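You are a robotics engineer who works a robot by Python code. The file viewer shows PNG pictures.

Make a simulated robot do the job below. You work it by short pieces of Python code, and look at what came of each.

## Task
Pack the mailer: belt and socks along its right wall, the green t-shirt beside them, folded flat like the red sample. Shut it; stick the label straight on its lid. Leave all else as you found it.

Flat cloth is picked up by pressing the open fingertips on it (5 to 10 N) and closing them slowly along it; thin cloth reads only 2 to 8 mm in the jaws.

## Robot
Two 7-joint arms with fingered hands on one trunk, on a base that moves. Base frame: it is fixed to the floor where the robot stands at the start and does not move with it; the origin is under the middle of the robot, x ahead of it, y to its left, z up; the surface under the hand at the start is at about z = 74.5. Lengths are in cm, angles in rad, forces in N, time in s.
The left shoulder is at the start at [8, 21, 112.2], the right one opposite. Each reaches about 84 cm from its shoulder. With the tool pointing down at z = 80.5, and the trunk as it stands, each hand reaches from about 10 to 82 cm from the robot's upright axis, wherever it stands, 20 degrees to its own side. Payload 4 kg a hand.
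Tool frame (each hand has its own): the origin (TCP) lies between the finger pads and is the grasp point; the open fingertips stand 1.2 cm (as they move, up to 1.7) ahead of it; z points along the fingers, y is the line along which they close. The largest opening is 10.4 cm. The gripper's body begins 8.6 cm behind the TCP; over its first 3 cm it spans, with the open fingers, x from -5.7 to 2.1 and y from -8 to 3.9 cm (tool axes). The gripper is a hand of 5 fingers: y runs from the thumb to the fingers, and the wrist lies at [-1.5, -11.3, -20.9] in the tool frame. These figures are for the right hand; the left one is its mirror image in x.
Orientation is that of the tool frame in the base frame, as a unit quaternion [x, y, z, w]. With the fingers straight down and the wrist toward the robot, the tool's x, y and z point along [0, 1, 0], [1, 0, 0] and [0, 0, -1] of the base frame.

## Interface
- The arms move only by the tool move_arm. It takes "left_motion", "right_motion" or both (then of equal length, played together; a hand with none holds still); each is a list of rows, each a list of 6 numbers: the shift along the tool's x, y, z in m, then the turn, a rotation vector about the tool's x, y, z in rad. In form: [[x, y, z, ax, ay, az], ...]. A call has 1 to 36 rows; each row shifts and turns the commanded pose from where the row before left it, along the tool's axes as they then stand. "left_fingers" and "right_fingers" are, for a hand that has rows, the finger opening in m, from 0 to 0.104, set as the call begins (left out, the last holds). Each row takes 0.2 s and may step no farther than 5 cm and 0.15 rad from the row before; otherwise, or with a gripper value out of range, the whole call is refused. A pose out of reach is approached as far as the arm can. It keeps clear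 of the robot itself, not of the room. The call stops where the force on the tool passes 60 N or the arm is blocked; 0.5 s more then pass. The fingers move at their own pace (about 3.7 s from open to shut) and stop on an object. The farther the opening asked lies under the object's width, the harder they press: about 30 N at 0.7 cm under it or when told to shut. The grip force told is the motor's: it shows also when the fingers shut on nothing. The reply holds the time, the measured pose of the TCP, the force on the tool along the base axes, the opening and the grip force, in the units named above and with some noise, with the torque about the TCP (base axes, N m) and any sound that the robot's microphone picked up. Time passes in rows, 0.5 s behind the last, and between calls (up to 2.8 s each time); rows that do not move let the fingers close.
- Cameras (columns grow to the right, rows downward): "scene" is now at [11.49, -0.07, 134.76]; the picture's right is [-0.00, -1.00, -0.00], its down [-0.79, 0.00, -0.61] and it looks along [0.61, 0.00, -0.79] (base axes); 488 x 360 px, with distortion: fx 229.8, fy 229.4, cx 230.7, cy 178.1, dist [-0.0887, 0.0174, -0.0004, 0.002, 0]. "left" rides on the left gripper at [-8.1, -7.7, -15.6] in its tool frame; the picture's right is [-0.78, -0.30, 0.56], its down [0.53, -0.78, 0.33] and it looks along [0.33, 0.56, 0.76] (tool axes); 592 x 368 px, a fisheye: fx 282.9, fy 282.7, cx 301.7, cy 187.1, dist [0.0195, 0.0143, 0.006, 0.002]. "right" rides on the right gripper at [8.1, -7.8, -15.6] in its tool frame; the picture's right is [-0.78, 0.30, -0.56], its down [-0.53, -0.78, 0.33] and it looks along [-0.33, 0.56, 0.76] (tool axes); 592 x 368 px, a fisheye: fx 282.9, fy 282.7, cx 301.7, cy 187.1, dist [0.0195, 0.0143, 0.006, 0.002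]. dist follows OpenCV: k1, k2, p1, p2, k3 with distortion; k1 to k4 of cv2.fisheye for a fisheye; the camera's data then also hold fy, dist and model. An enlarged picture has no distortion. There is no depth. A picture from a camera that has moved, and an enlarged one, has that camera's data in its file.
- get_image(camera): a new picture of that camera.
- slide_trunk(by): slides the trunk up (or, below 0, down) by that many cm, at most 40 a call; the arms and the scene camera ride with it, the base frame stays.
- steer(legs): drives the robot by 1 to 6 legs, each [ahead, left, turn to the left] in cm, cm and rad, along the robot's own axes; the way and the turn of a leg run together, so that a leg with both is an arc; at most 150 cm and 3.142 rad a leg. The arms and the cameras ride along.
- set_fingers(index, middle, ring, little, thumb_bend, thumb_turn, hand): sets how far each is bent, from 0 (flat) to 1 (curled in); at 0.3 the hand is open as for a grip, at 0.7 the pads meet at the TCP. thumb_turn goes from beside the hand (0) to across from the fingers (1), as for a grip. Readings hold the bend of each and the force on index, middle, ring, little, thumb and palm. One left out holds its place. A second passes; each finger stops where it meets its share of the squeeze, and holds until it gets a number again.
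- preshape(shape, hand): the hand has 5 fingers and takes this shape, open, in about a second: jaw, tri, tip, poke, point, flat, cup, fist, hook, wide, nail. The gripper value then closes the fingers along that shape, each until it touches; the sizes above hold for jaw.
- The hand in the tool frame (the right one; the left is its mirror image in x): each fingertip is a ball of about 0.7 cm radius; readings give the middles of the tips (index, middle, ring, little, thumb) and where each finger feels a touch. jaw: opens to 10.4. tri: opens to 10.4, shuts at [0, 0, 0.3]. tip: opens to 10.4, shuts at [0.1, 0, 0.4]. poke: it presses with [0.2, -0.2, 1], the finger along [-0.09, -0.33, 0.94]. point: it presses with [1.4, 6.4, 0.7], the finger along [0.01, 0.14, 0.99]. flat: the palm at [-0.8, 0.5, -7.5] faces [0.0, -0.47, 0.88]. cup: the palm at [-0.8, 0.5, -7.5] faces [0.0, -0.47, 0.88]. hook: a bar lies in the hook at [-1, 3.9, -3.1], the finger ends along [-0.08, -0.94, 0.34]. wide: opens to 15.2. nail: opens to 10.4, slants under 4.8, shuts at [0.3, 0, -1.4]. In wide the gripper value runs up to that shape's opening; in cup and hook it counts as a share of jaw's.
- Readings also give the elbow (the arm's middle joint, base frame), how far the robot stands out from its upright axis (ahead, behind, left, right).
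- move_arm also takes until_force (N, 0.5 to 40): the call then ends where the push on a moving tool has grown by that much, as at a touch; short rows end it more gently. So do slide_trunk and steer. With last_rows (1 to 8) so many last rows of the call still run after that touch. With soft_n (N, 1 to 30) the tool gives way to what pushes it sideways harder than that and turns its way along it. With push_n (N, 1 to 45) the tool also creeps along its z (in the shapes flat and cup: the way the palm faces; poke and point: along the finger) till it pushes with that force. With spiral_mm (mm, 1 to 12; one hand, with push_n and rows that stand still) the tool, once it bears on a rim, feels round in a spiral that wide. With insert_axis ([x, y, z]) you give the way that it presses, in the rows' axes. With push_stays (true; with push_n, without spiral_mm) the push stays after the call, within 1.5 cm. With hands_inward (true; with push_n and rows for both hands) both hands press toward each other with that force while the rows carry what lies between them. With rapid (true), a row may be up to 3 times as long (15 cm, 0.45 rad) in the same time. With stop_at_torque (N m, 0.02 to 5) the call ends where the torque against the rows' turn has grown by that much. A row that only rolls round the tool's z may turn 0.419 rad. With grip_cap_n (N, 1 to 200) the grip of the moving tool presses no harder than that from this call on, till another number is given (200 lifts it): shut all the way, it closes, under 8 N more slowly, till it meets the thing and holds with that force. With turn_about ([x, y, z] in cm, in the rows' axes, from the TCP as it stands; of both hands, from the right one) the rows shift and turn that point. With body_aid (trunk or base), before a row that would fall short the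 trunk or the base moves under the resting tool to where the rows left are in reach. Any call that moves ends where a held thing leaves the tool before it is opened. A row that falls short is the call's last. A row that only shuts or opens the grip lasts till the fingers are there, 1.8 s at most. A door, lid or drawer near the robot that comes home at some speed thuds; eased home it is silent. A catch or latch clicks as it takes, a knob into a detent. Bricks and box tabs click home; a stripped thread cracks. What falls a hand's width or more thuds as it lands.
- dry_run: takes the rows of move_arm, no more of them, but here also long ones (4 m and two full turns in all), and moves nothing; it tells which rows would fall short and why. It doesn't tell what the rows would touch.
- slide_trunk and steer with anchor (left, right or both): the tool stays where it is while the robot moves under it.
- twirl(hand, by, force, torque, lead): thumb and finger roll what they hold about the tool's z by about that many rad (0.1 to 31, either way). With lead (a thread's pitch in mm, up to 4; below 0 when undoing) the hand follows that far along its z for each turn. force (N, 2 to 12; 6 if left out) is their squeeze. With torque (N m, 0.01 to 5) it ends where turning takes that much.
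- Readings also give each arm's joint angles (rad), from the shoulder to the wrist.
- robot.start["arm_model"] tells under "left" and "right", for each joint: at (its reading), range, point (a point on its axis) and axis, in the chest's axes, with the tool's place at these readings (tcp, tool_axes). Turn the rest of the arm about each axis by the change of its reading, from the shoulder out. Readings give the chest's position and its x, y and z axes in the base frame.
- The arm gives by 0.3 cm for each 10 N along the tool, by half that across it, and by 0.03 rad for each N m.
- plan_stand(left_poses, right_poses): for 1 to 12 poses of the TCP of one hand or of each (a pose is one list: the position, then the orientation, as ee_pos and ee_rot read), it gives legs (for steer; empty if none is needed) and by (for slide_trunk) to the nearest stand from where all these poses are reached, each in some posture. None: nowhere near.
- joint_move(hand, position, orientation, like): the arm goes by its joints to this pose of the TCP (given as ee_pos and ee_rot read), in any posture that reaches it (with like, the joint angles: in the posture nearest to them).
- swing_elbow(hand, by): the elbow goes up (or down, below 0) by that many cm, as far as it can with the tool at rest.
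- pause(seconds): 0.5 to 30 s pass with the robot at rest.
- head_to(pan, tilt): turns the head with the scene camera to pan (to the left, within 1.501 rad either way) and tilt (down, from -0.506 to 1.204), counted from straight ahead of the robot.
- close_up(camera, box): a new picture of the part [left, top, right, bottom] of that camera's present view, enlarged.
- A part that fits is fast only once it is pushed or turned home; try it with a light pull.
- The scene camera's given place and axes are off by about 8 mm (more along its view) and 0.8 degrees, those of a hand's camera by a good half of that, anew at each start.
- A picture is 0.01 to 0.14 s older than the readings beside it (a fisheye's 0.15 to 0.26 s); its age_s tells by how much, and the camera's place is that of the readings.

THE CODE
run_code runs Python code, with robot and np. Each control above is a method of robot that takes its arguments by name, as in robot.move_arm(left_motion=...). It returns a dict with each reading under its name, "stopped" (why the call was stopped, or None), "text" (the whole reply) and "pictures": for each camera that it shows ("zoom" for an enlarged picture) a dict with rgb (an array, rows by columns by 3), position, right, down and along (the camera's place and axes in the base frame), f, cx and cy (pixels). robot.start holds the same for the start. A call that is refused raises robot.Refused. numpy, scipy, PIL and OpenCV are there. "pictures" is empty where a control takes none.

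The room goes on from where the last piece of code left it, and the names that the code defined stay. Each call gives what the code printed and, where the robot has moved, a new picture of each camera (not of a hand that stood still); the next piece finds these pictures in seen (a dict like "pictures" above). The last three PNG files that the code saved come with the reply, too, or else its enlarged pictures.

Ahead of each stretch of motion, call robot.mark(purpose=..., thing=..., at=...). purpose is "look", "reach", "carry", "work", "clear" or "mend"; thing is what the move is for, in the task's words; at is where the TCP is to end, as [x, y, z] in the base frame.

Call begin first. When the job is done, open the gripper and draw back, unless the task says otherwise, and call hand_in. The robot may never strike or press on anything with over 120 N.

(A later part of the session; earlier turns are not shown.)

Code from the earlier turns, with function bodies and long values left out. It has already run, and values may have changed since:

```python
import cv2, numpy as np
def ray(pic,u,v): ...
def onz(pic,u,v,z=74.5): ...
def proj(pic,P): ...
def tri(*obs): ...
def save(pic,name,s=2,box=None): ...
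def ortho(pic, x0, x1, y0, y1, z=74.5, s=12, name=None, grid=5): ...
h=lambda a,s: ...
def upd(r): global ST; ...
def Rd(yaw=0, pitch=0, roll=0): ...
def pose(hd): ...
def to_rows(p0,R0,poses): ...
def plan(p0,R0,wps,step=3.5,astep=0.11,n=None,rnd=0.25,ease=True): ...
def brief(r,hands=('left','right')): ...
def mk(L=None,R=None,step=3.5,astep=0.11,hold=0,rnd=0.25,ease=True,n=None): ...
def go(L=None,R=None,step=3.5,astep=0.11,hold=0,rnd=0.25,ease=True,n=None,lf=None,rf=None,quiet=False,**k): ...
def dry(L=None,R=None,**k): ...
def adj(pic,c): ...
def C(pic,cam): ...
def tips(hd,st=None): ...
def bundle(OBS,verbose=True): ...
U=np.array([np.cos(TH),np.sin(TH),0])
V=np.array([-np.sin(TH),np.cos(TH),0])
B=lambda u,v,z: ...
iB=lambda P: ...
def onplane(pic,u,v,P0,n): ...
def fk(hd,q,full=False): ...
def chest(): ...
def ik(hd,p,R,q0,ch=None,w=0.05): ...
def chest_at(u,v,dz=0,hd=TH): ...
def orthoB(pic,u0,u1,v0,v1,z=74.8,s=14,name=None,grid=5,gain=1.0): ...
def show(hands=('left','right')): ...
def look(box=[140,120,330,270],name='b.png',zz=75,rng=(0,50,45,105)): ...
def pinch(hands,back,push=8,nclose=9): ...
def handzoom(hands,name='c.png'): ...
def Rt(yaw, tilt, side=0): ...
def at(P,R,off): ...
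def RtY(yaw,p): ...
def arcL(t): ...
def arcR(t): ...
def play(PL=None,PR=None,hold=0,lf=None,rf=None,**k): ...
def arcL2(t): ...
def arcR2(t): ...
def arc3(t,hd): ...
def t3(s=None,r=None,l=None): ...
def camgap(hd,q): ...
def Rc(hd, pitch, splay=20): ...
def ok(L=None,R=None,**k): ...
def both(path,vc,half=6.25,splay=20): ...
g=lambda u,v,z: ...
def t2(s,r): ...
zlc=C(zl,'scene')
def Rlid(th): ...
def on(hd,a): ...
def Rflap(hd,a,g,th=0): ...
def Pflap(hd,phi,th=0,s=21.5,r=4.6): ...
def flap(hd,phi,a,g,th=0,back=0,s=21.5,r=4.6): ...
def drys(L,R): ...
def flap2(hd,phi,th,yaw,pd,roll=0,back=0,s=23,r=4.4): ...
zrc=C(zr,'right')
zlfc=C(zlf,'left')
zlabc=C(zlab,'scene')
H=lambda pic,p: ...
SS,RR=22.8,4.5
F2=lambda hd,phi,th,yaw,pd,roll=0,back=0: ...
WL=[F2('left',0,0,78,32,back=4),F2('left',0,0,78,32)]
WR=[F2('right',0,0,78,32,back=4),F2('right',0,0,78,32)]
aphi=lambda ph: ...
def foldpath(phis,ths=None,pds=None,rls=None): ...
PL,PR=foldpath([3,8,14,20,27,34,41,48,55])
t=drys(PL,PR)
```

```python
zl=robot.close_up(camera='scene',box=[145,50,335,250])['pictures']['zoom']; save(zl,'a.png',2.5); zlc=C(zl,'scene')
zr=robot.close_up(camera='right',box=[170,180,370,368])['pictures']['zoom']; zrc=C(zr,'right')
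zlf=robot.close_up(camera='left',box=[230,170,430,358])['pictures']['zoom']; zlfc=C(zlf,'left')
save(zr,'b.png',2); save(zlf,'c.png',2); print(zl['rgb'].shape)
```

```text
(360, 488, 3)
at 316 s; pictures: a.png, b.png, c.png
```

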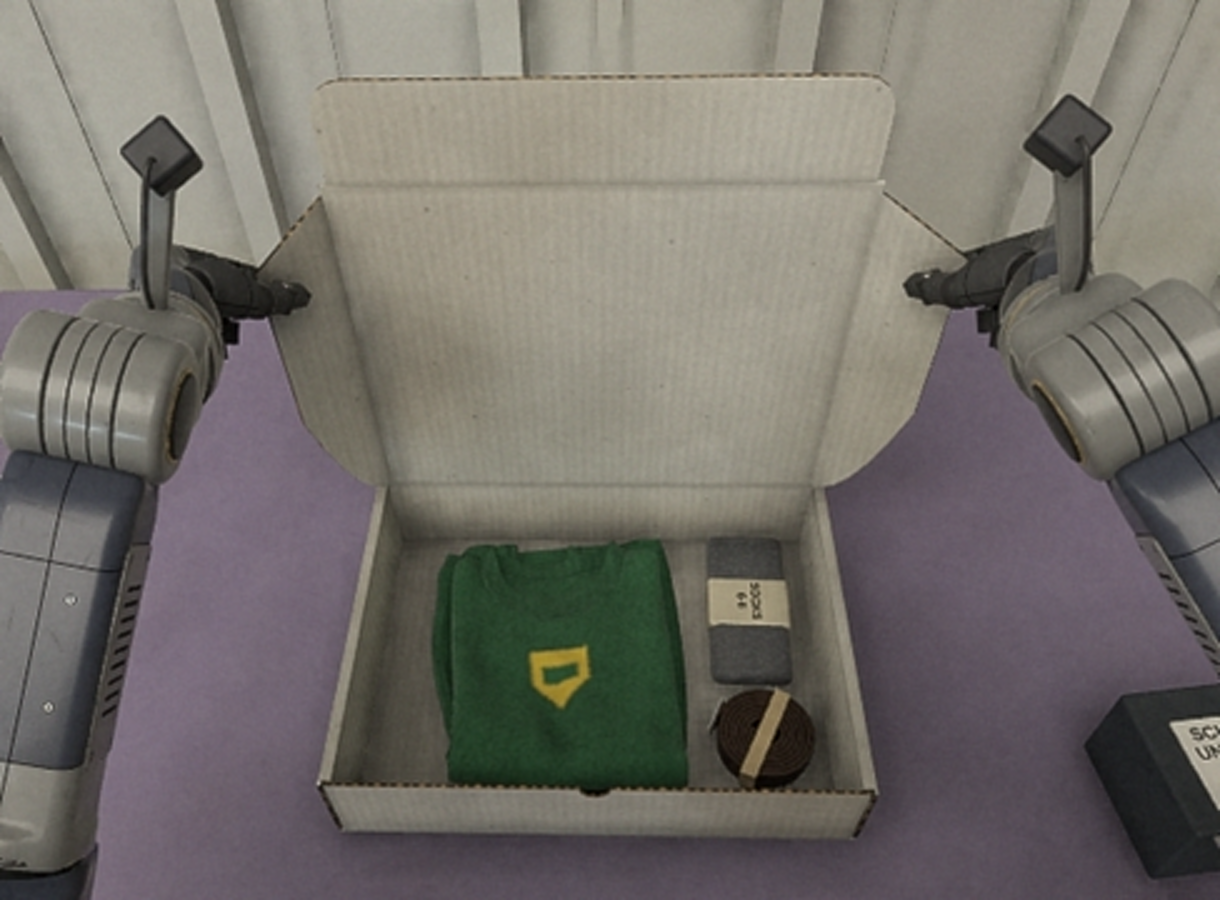

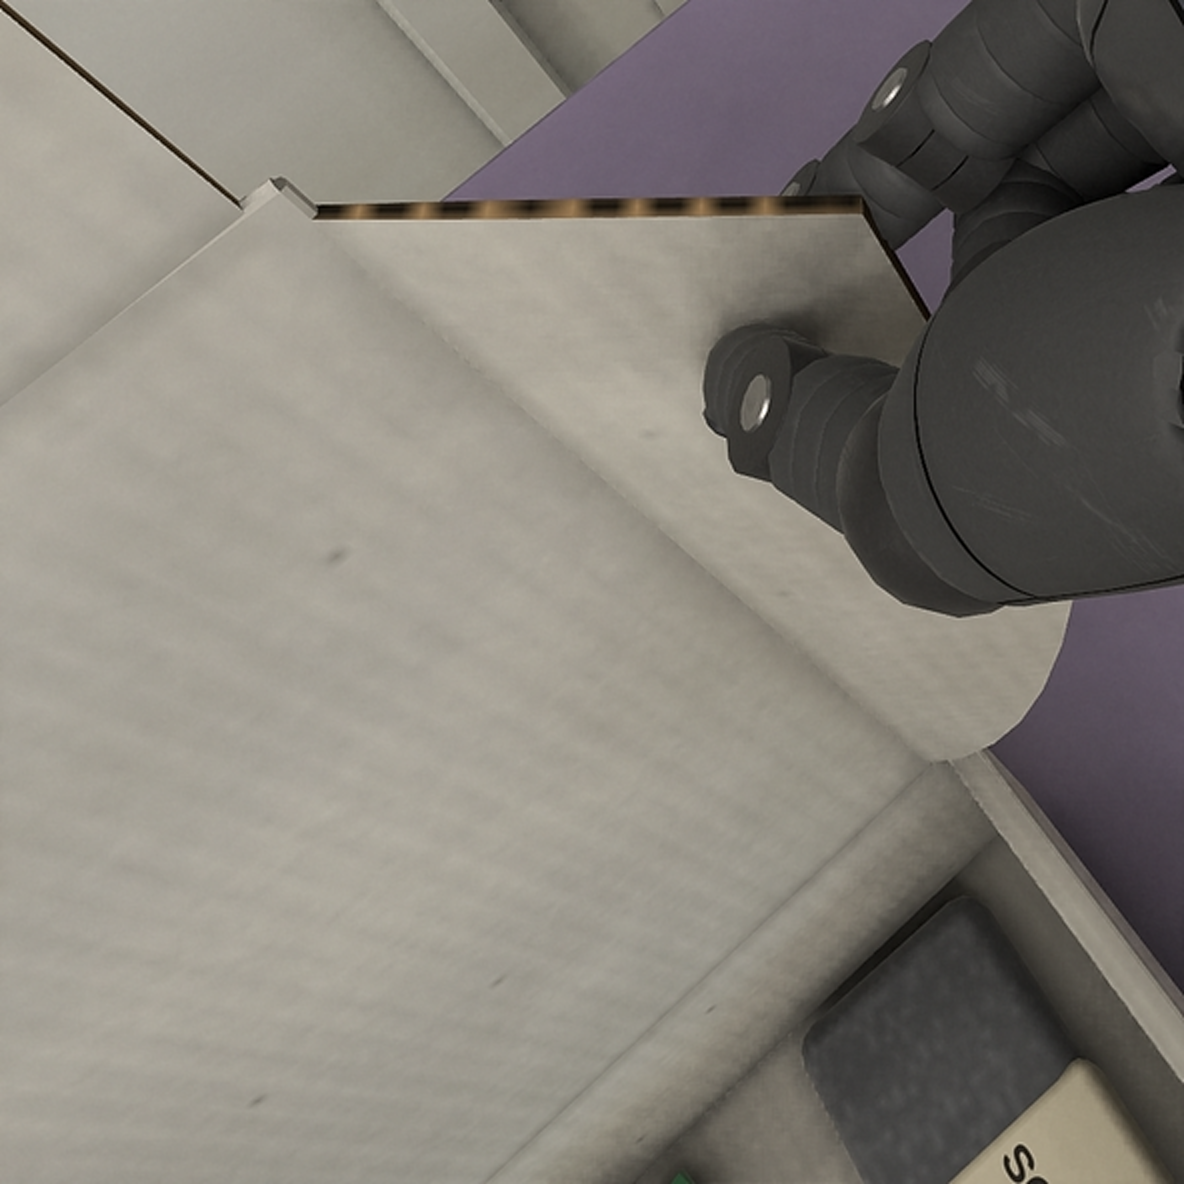

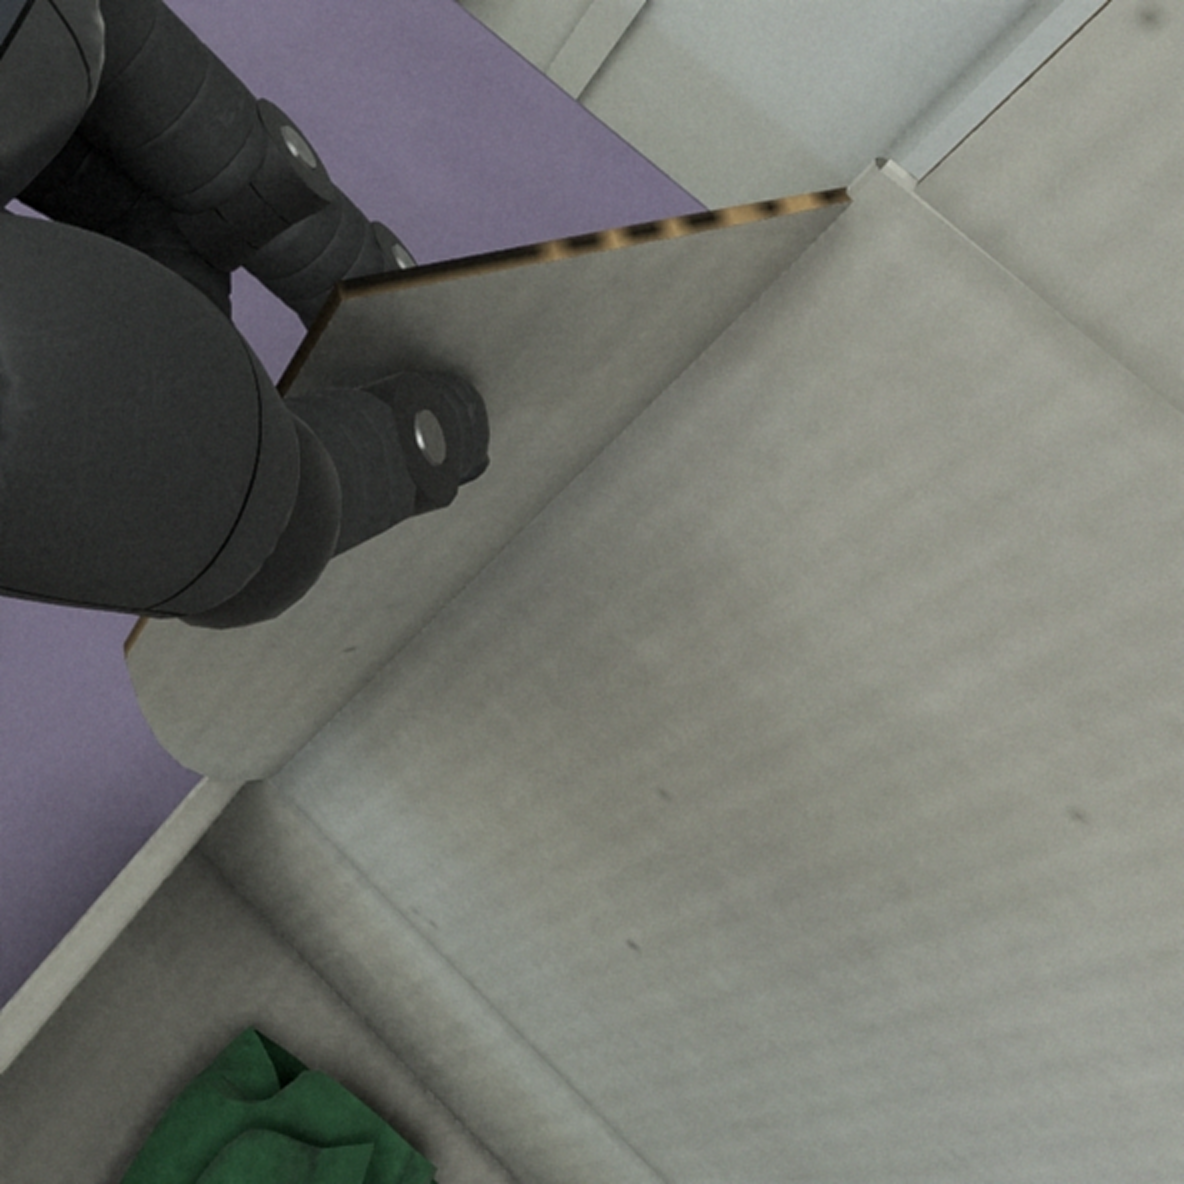

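```python
H=lambda pic,p,s=2:(pic,h(p[0],s),h(p[1],s))
Q={}
for k,obs in dict(R_out=[(zlc,(967,254),2.5),(zrc,(862,214))],R_lid=[(zlc,(881,182),2.5),(zrc,(278,187))],R_in=[(zlc,(883,194),2.5),(zrc,(318,218))],
                  L_out=[(zlc,(258,270),2.5),(zlfc,(343,296))],L_lid=[(zlc,(324,184),2.5),(zlfc,(881,165))],L_in=[(zlc,(323,197),2.5),(zlfc,(849,202))]).items():
    P,e=tri(*[H(*o) for o in obs]); Q[k]=iB(P); print(k,iB(P),e)
for s_ in 'RL':
    d=Q[s_+'_out']-Q[s_+'_lid']; print(s_,np.degrees(np.arctan2(-d[0],abs(d[1]))))
for nm,px,z in [('FLtop',(318,783),81.7),('FRtop',(878,793),81.7),('FLbot',(340,831),74.5),('FRbot',(860,838),74.5),('hL',(377,486),81.7),('hR',(824,488),81.7)]:
    print(nm,iB(onz(*H(zlc,px,2.5),z)))
```

```text
R_out [ 23.03  -3.48 107.41] [0.19, 0.19]
R_lid [ 27.85   1.53 109.5 ] [0.05, 0.05]
R_in [ 27.37   1.39 109.02] [0.01, 0.01]
L_out [ 23.16  40.75 106.75] [0.03, 0.03]
L_lid [ 28.17  36.79 109.69] [0.08, 0.08]
L_in [ 27.57  36.83 109.25] [0.17, 0.17]
R 43.90011360499701
L 51.76067988455918
FLtop [ 0.33 38.57 81.7 ]
FRtop [-0.36  0.57 81.7 ]
FLbot [ 0.06 38.44 74.5 ]
FRbot [-0.4   0.25 74.5 ]
hL [28.32 38.14 81.7 ]
hR [27.85 -0.02 81.7 ]
at 316 s; pictures: none, as the robot has not moved
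```

```python
HU=28.3; VC={'left':36.65,'right':1.45}
PL,PR=foldpath([56,62,69,76,83,90,96,101])
t=drys(PL,PR); print(t[:60])
if t.startswith('every row'):
    r=play(PL,PR); show()
zl=robot.close_up(camera='scene',box=[145,50,335,250])['pictures']['zoom']; save(zl,'a.png',2.5); zlc=C(zl,'scene')
zr=robot.close_up(camera='right',box=[170,180,370,368])['pictures']['zoom']; zrc=C(zr,'right')
zlf=robot.close_up(camera='left',box=[230,170,430,358])['pictures']['zoom']; zlfc=C(zlf,'left')
save(zr,'b.png',2); save(zlf,'c.png',2)
```

```text
every row is in reach
left fingertips at the last pose, as n
stopped None []
left tcp [ 23.51  35.81 104.74] tips [[24.0, 36.3, 104.7], [18.1, 36.3, 107.0], [23.7, 35.0, 104.8]] elb [-14.82  42.8   96.6 ] w 0.0 ff [16.2, 0.1, 0.1, 0.0, 9.1, 0.1] F [-4.8, 4.4, 4.0]
right tcp [ 23.52   2.37 104.66] tips [[24.1, 1.7, 104.5], [18.1, 1.9, 107.1], [23.7, 3.2, 104.6]] elb [-12.4  -10.46 100.8 ] w 0.0 ff [11.4, 0.0, 0.0, 0.0, 5.4, 0.0] F [-0.3, -6.4, -3.7]
at 318 s; pictures: scene, right, left, a.png, b.png, c.png
```

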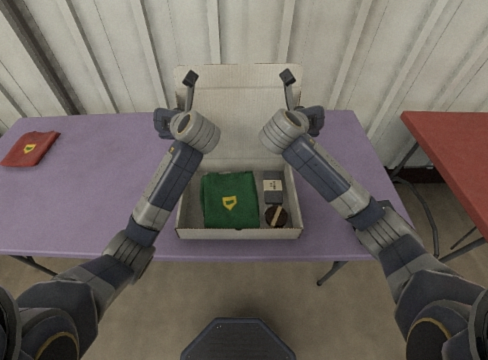

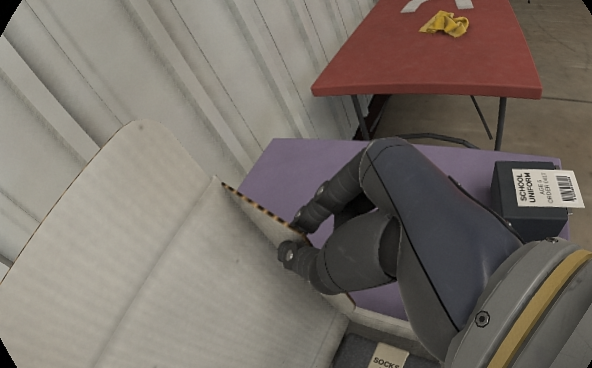

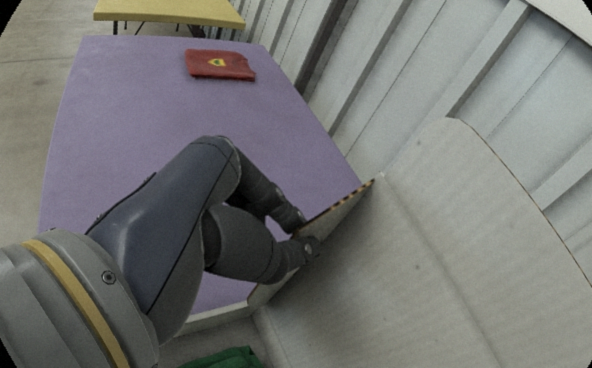

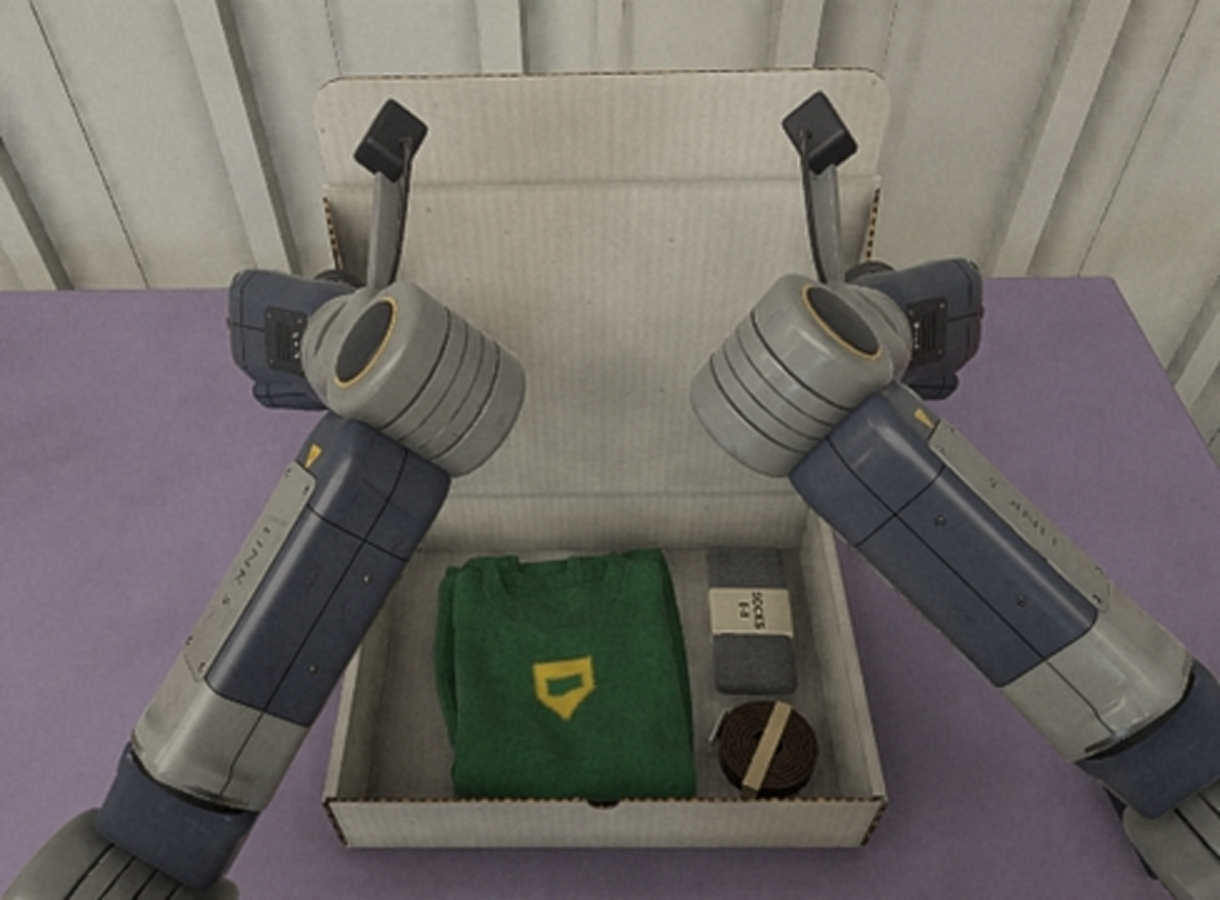

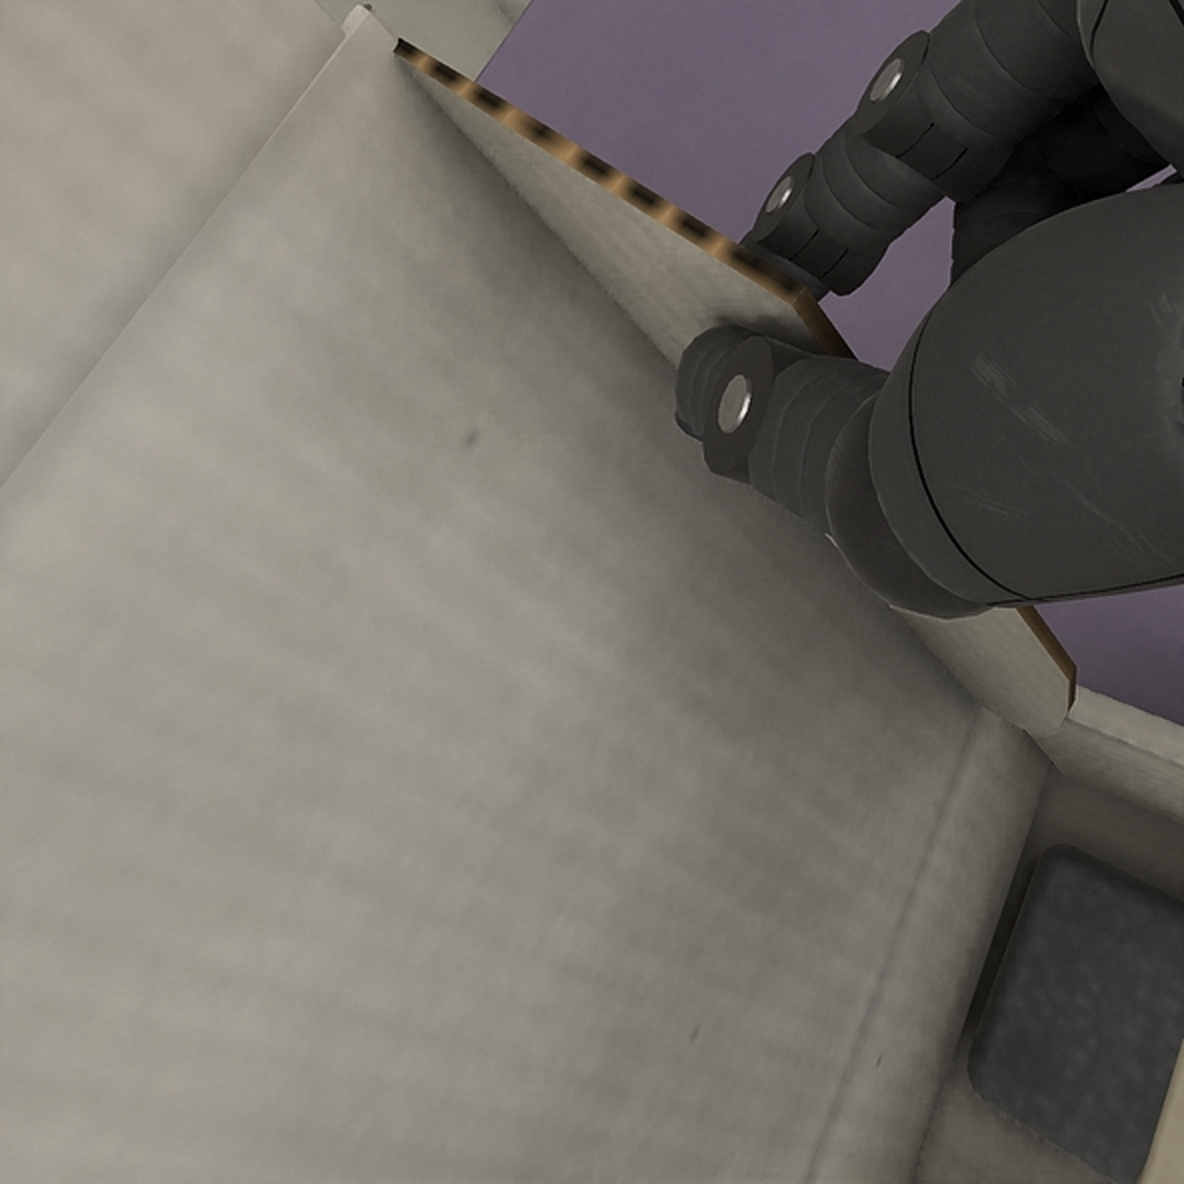

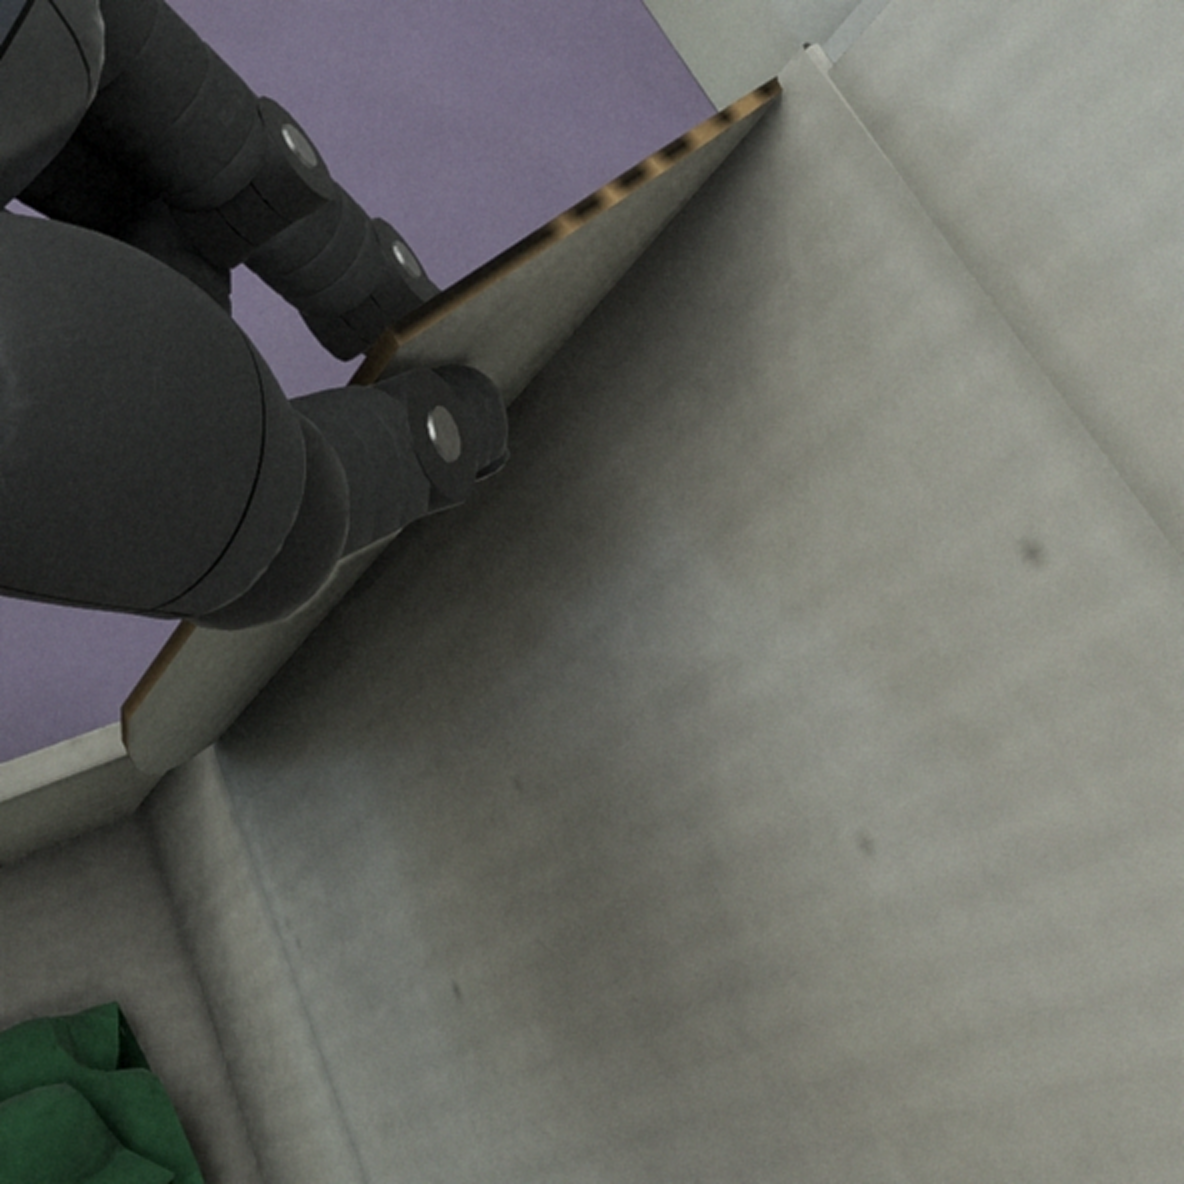

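```python
Q={}
for k,obs in dict(R_lid=[(zlc,(878,176),2.5),(zrc,(360,12))],R_in=[(zlc,(878,190),2.5),(zrc,(398,48))],
                  L_lid=[(zlc,(326,184),2.5),(zlfc,(810,50))],L_in=[(zlc,(326,198),2.5),(zlfc,(780,88))]).items():
    P,e=tri(*[H(*o) for o in obs]); Q[k]=iB(P); print(k,iB(P),e)
for s_,pic,px in(('R',zrc,(800,296)),('L',zlfc,(393,337))):
    for z in(106.4,106.8,107.2,107.6):
        P=iB(onz(*H(pic,px),z)); d=P-Q[s_+'_lid']; sg=1 if s_=='L' else -1
        print(s_,z,P.round(2),round(np.hypot(d[0],d[1]),2),round(np.degrees(np.arctan2(-d[0],sg*d[1])),1))
for nm,px,z in [('FLtop',(324,799),81.7),('FRtop',(887,799),81.7),('FLbot',(343,846),74.5),('FRbot',(866,846),74.5),('hR',(824,496),81.7),('hmid',(600,495),81.7)]:
    print(nm,iB(onz(*H(zlc,px,2.5),z)))
print('wall R in',iB(onz(*H(zrc,(1075,706)),81.7)),iB(onz(*H(zrc,(1180,762)),81.7)),'wall L in',iB(onz(*H(zlfc,(120,758)),81.7)),iB(onz(*H(zlfc,(2,803)),81.7)))
print('knee R',iB(onz(*H(zrc,(1074,672)),93.3)),'knee L',iB(onz(*H(zlfc,(123,712)),93.3)))
# label from the right camera, as it happens to be in view
zl2=robot.close_up(camera='right',box=[485,140,592,240])['pictures']['zoom']; save(zl2,'c.png',2); zl2c=C(zl2,'right')
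```

```text
R_lid [ 26.88   2.15 110.62] [0.06, 0.06]
R_in [ 27.85   1.61 109.12] [0.08, 0.08]
L_lid [ 28.19  36.75 109.7 ] [0.07, 0.07]
L_in [ 29.3   37.28 108.09] [0.09, 0.09]
R 106.4 [ 22.22   2.51 106.4 ] 4.68 94.4
R 106.8 [ 21.96   2.7  106.8 ] 4.95 96.4
R 107.2 [ 21.71   2.88 107.2 ] 5.22 98.1
R 107.6 [ 21.45   3.07 107.6 ] 5.51 99.6
L 106.4 [ 22.49  35.54 106.4 ] 5.83 101.9
L 106.8 [ 22.23  35.35 106.8 ] 6.12 103.2
L 107.2 [ 21.96  35.16 107.2 ] 6.42 104.3
L 107.6 [ 21.7   34.97 107.6 ] 6.73 105.3
FLtop [-0.83 38.   81.7 ]
FRtop [-0.77  0.06 81.7 ]
FLbot [-1.08 38.07 74.5 ]
FRbot [-0.98 -0.07 74.5 ]
hR [26.98  0.13 81.7 ]
hmid [27.2  19.03 81.7 ]
wall R in [24.87  0.79 81.7 ] [21.98  1.19 81.7 ] wall L in [25.42 37.13 81.7 ] [22.31 37.07 81.7 ]
knee R [21.65  2.64 93.3 ] knee L [22.14 35.45 93.3 ]
at 318 s; pictures: c.png
```

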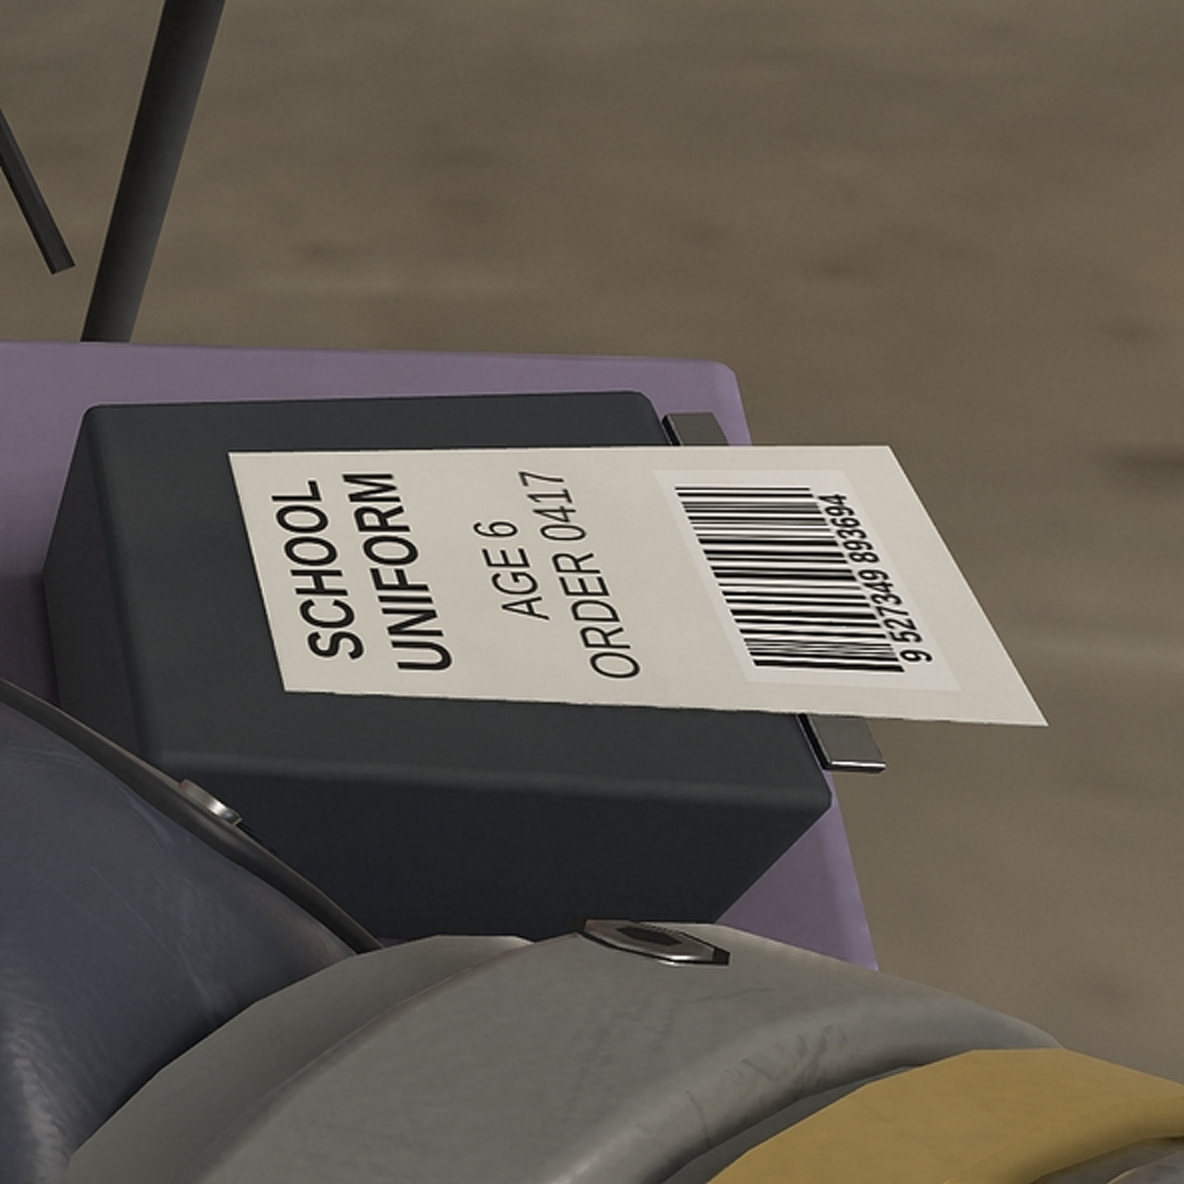

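```python
HG=B(27.4,0,81.7)
P0={hd:pose(hd)[0]+pose(hd)[1].apply([0,0,0.4]) for hd in('left','right')}
def swing(hd,th):
    d=P0[hd]-HG; dv=(d@V)*V; dr=(d-dv)*(1-0.2/23.3*min(1,th/8))
    f=th/47; R=flap2(hd,100,0,8+2*f,32-12*f,-5*f)[0][1]
    return (at(HG+dv+Rlid(th).apply(dr),R,[0,0,0.4]),R)
ths=[1.5,5,9,13,17,21,24,25]
PL=[swing('left',t) for t in ths]; PR=[swing('right',t) for t in ths]
robot.mark(purpose='work',thing="the mailer's lid",at=swing('right',47)[0].tolist())
t=drys(PL+[swing('left',47)],PR+[swing('right',47)]); print(t[:300])
if t.startswith('every row'):
    r=play(PL,PR); show()
zl=robot.close_up(camera='scene',box=[145,50,335,250])['pictures']['zoom']; save(zl,'a.png',2.5); zlc=C(zl,'scene')
zr=robot.close_up(camera='right',box=[170,180,370,368])['pictures']['zoom']; zrc=C(zr,'right')
zlf=robot.close_up(camera='left',box=[230,170,430,358])['pictures']['zoom']; zlfc=C(zlf,'left')
save(np.hstack([zlf['rgb'],zr['rgb']]),'b.png',1.3)
```

```text
every row is in reach
left fingertips at the last pose, as now bent (base frame): [[65.8, 19.2, 94.5], [59.7, 20.8, 95.7], [58.4, 20.9, 94.5], [57.5, 21.0, 93.6], [65.1, 18.0, 94.7]]
right fingertips at the last pose, as now bent (base frame): [[58.8, -14.3, 94.6], [52.5, -13.1, 96.0], [51.3, -12.7,
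stopped None []
left tcp [ 14.31  35.88 101.16] tips [[15.0, 36.2, 101.1], [8.7, 36.5, 102.8], [14.4, 35.0, 101.1]] elb [-25.03  43.19  91.  ] w 0.0 ff [13.9, 0.0, 0.0, 0.0, 8.7, 0.0] F [-3.0, 4.5, 5.8]
right tcp [ 14.32   2.36 101.09] tips [[15.0, 1.8, 101.2], [8.7, 1.8, 102.9], [14.5, 3.3, 101.2]] elb [-20.6  -11.79  94.8 ] w 0.0 ff [11.9, 0.0, 0.0, 0.1, 6.3, 0.0] F [2.3, -5.0, -3.3]
at 320 s; pictures: scene, right, left, a.png, b.png
```

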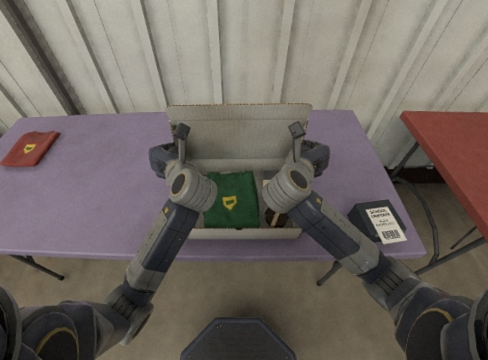

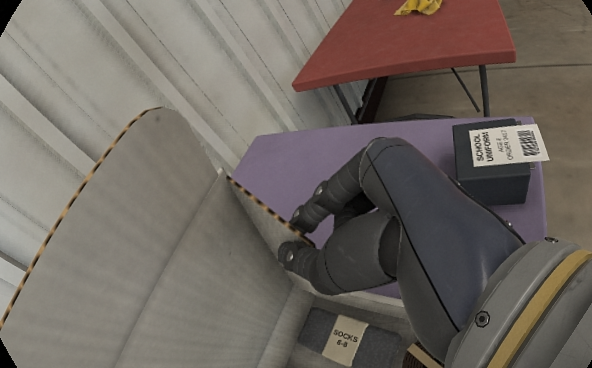

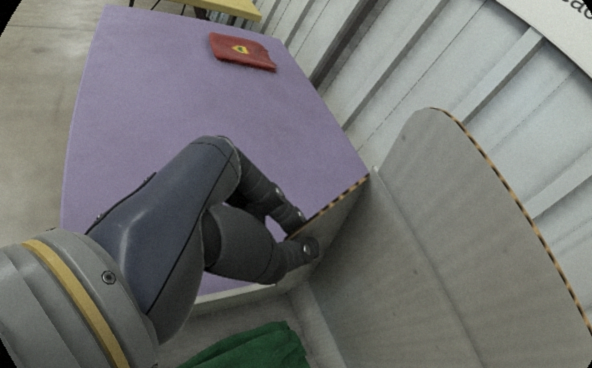

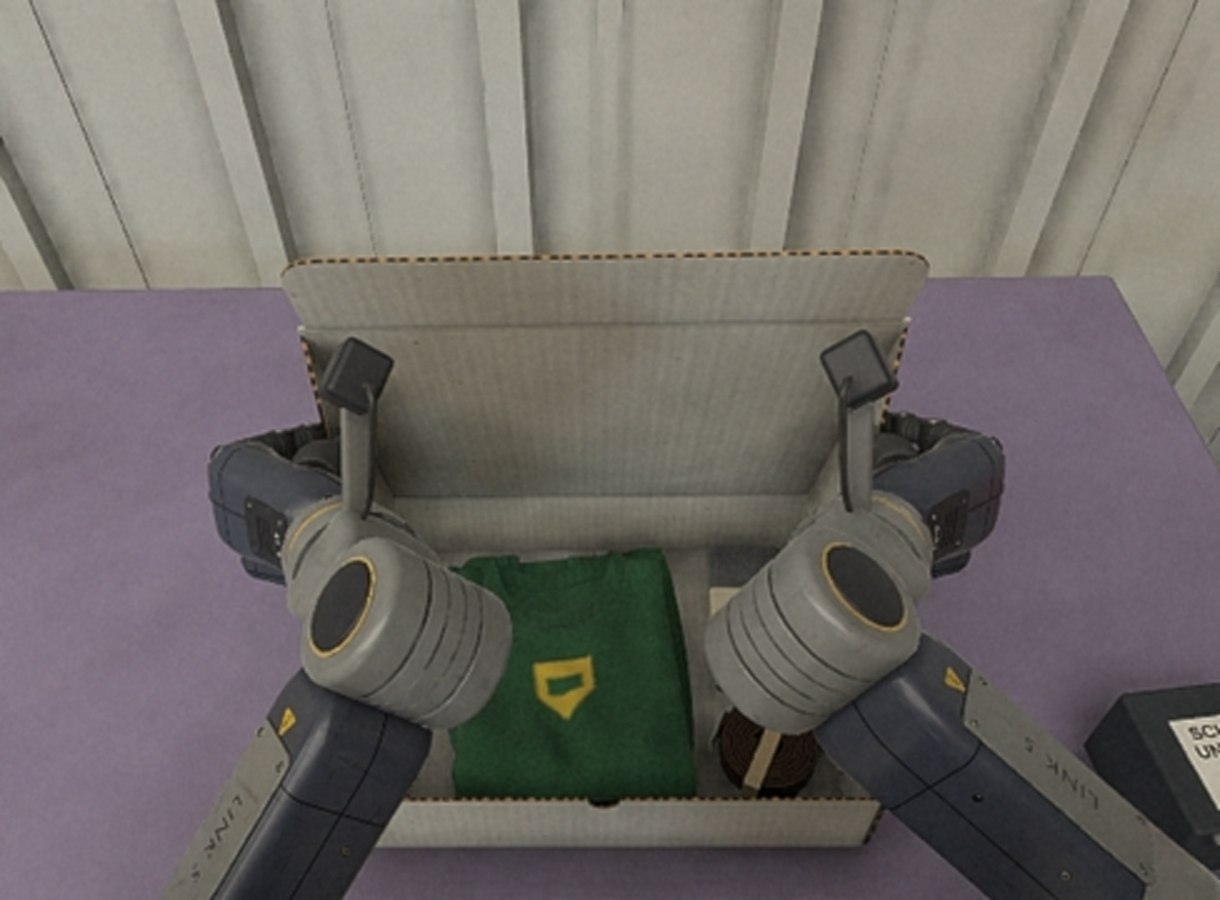

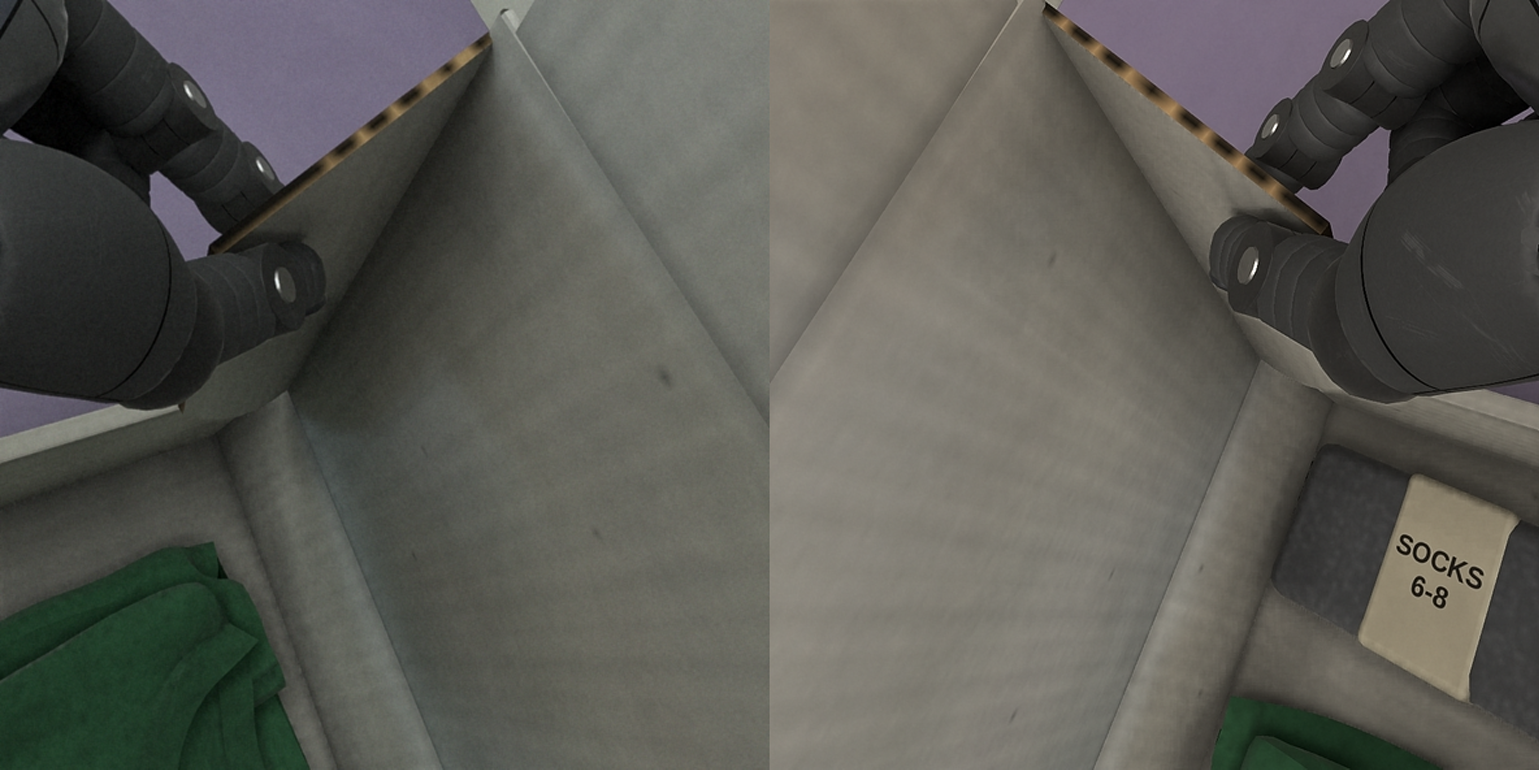

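```python
ths=[26.5,30,34,38,42,46,50,53,54]
PL=[swing('left',t) for t in ths]; PR=[swing('right',t) for t in ths]
t=drys(PL,PR); print(t[:300])
if t.startswith('every row'):
    r=play(PL,PR); show()
zl=robot.close_up(camera='scene',box=[145,100,335,280])['pictures']['zoom']; save(zl,'a.png',2.5); zlc=C(zl,'scene')
zr=robot.close_up(camera='right',box=[170,180,370,368])['pictures']['zoom']; zrc=C(zr,'right')
zlf=robot.close_up(camera='left',box=[230,170,430,358])['pictures']['zoom']; zlfc=C(zlf,'left')
save(np.clip(np.hstack([zlf['rgb'],zr['rgb']])*1.5,0,255),'b.png',1.3)
```

```text
every row is in reach
left fingertips at the last pose, as now bent (base frame): [[64.3, 19.4, 91.9], [58.2, 21.1, 93.0], [56.9, 21.1, 91.7], [56.1, 21.3, 90.8], [63.6, 18.2, 92.0]]
right fingertips at the last pose, as now bent (base frame): [[57.4, -13.9, 92.2], [51.0, -12.9, 93.2], [49.8, -12.5,
stopped None []
left tcp [ 6.53 35.9  92.32] tips [[7.0, 36.4, 92.3], [0.8, 36.7, 93.3], [6.7, 35.0, 92.3]] elb [-41.63  40.48  90.6 ] w 0.0 ff [13.0, 0.0, 0.0, 0.0, 9.2, 0.1] F [-6.1, 1.2, 5.0]
right tcp [ 6.64  2.26 92.3 ] tips [[7.3, 1.8, 92.4], [0.8, 1.5, 93.4], [6.8, 3.1, 92.4]] elb [-31.27 -14.98  93.1 ] w 0.0 ff [10.5, 0.0, 0.0, 0.1, 6.3, 0.0] F [-1.1, -3.9, -1.7]
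at 323 s; pictures: scene, right, left, a.png, b.png
```

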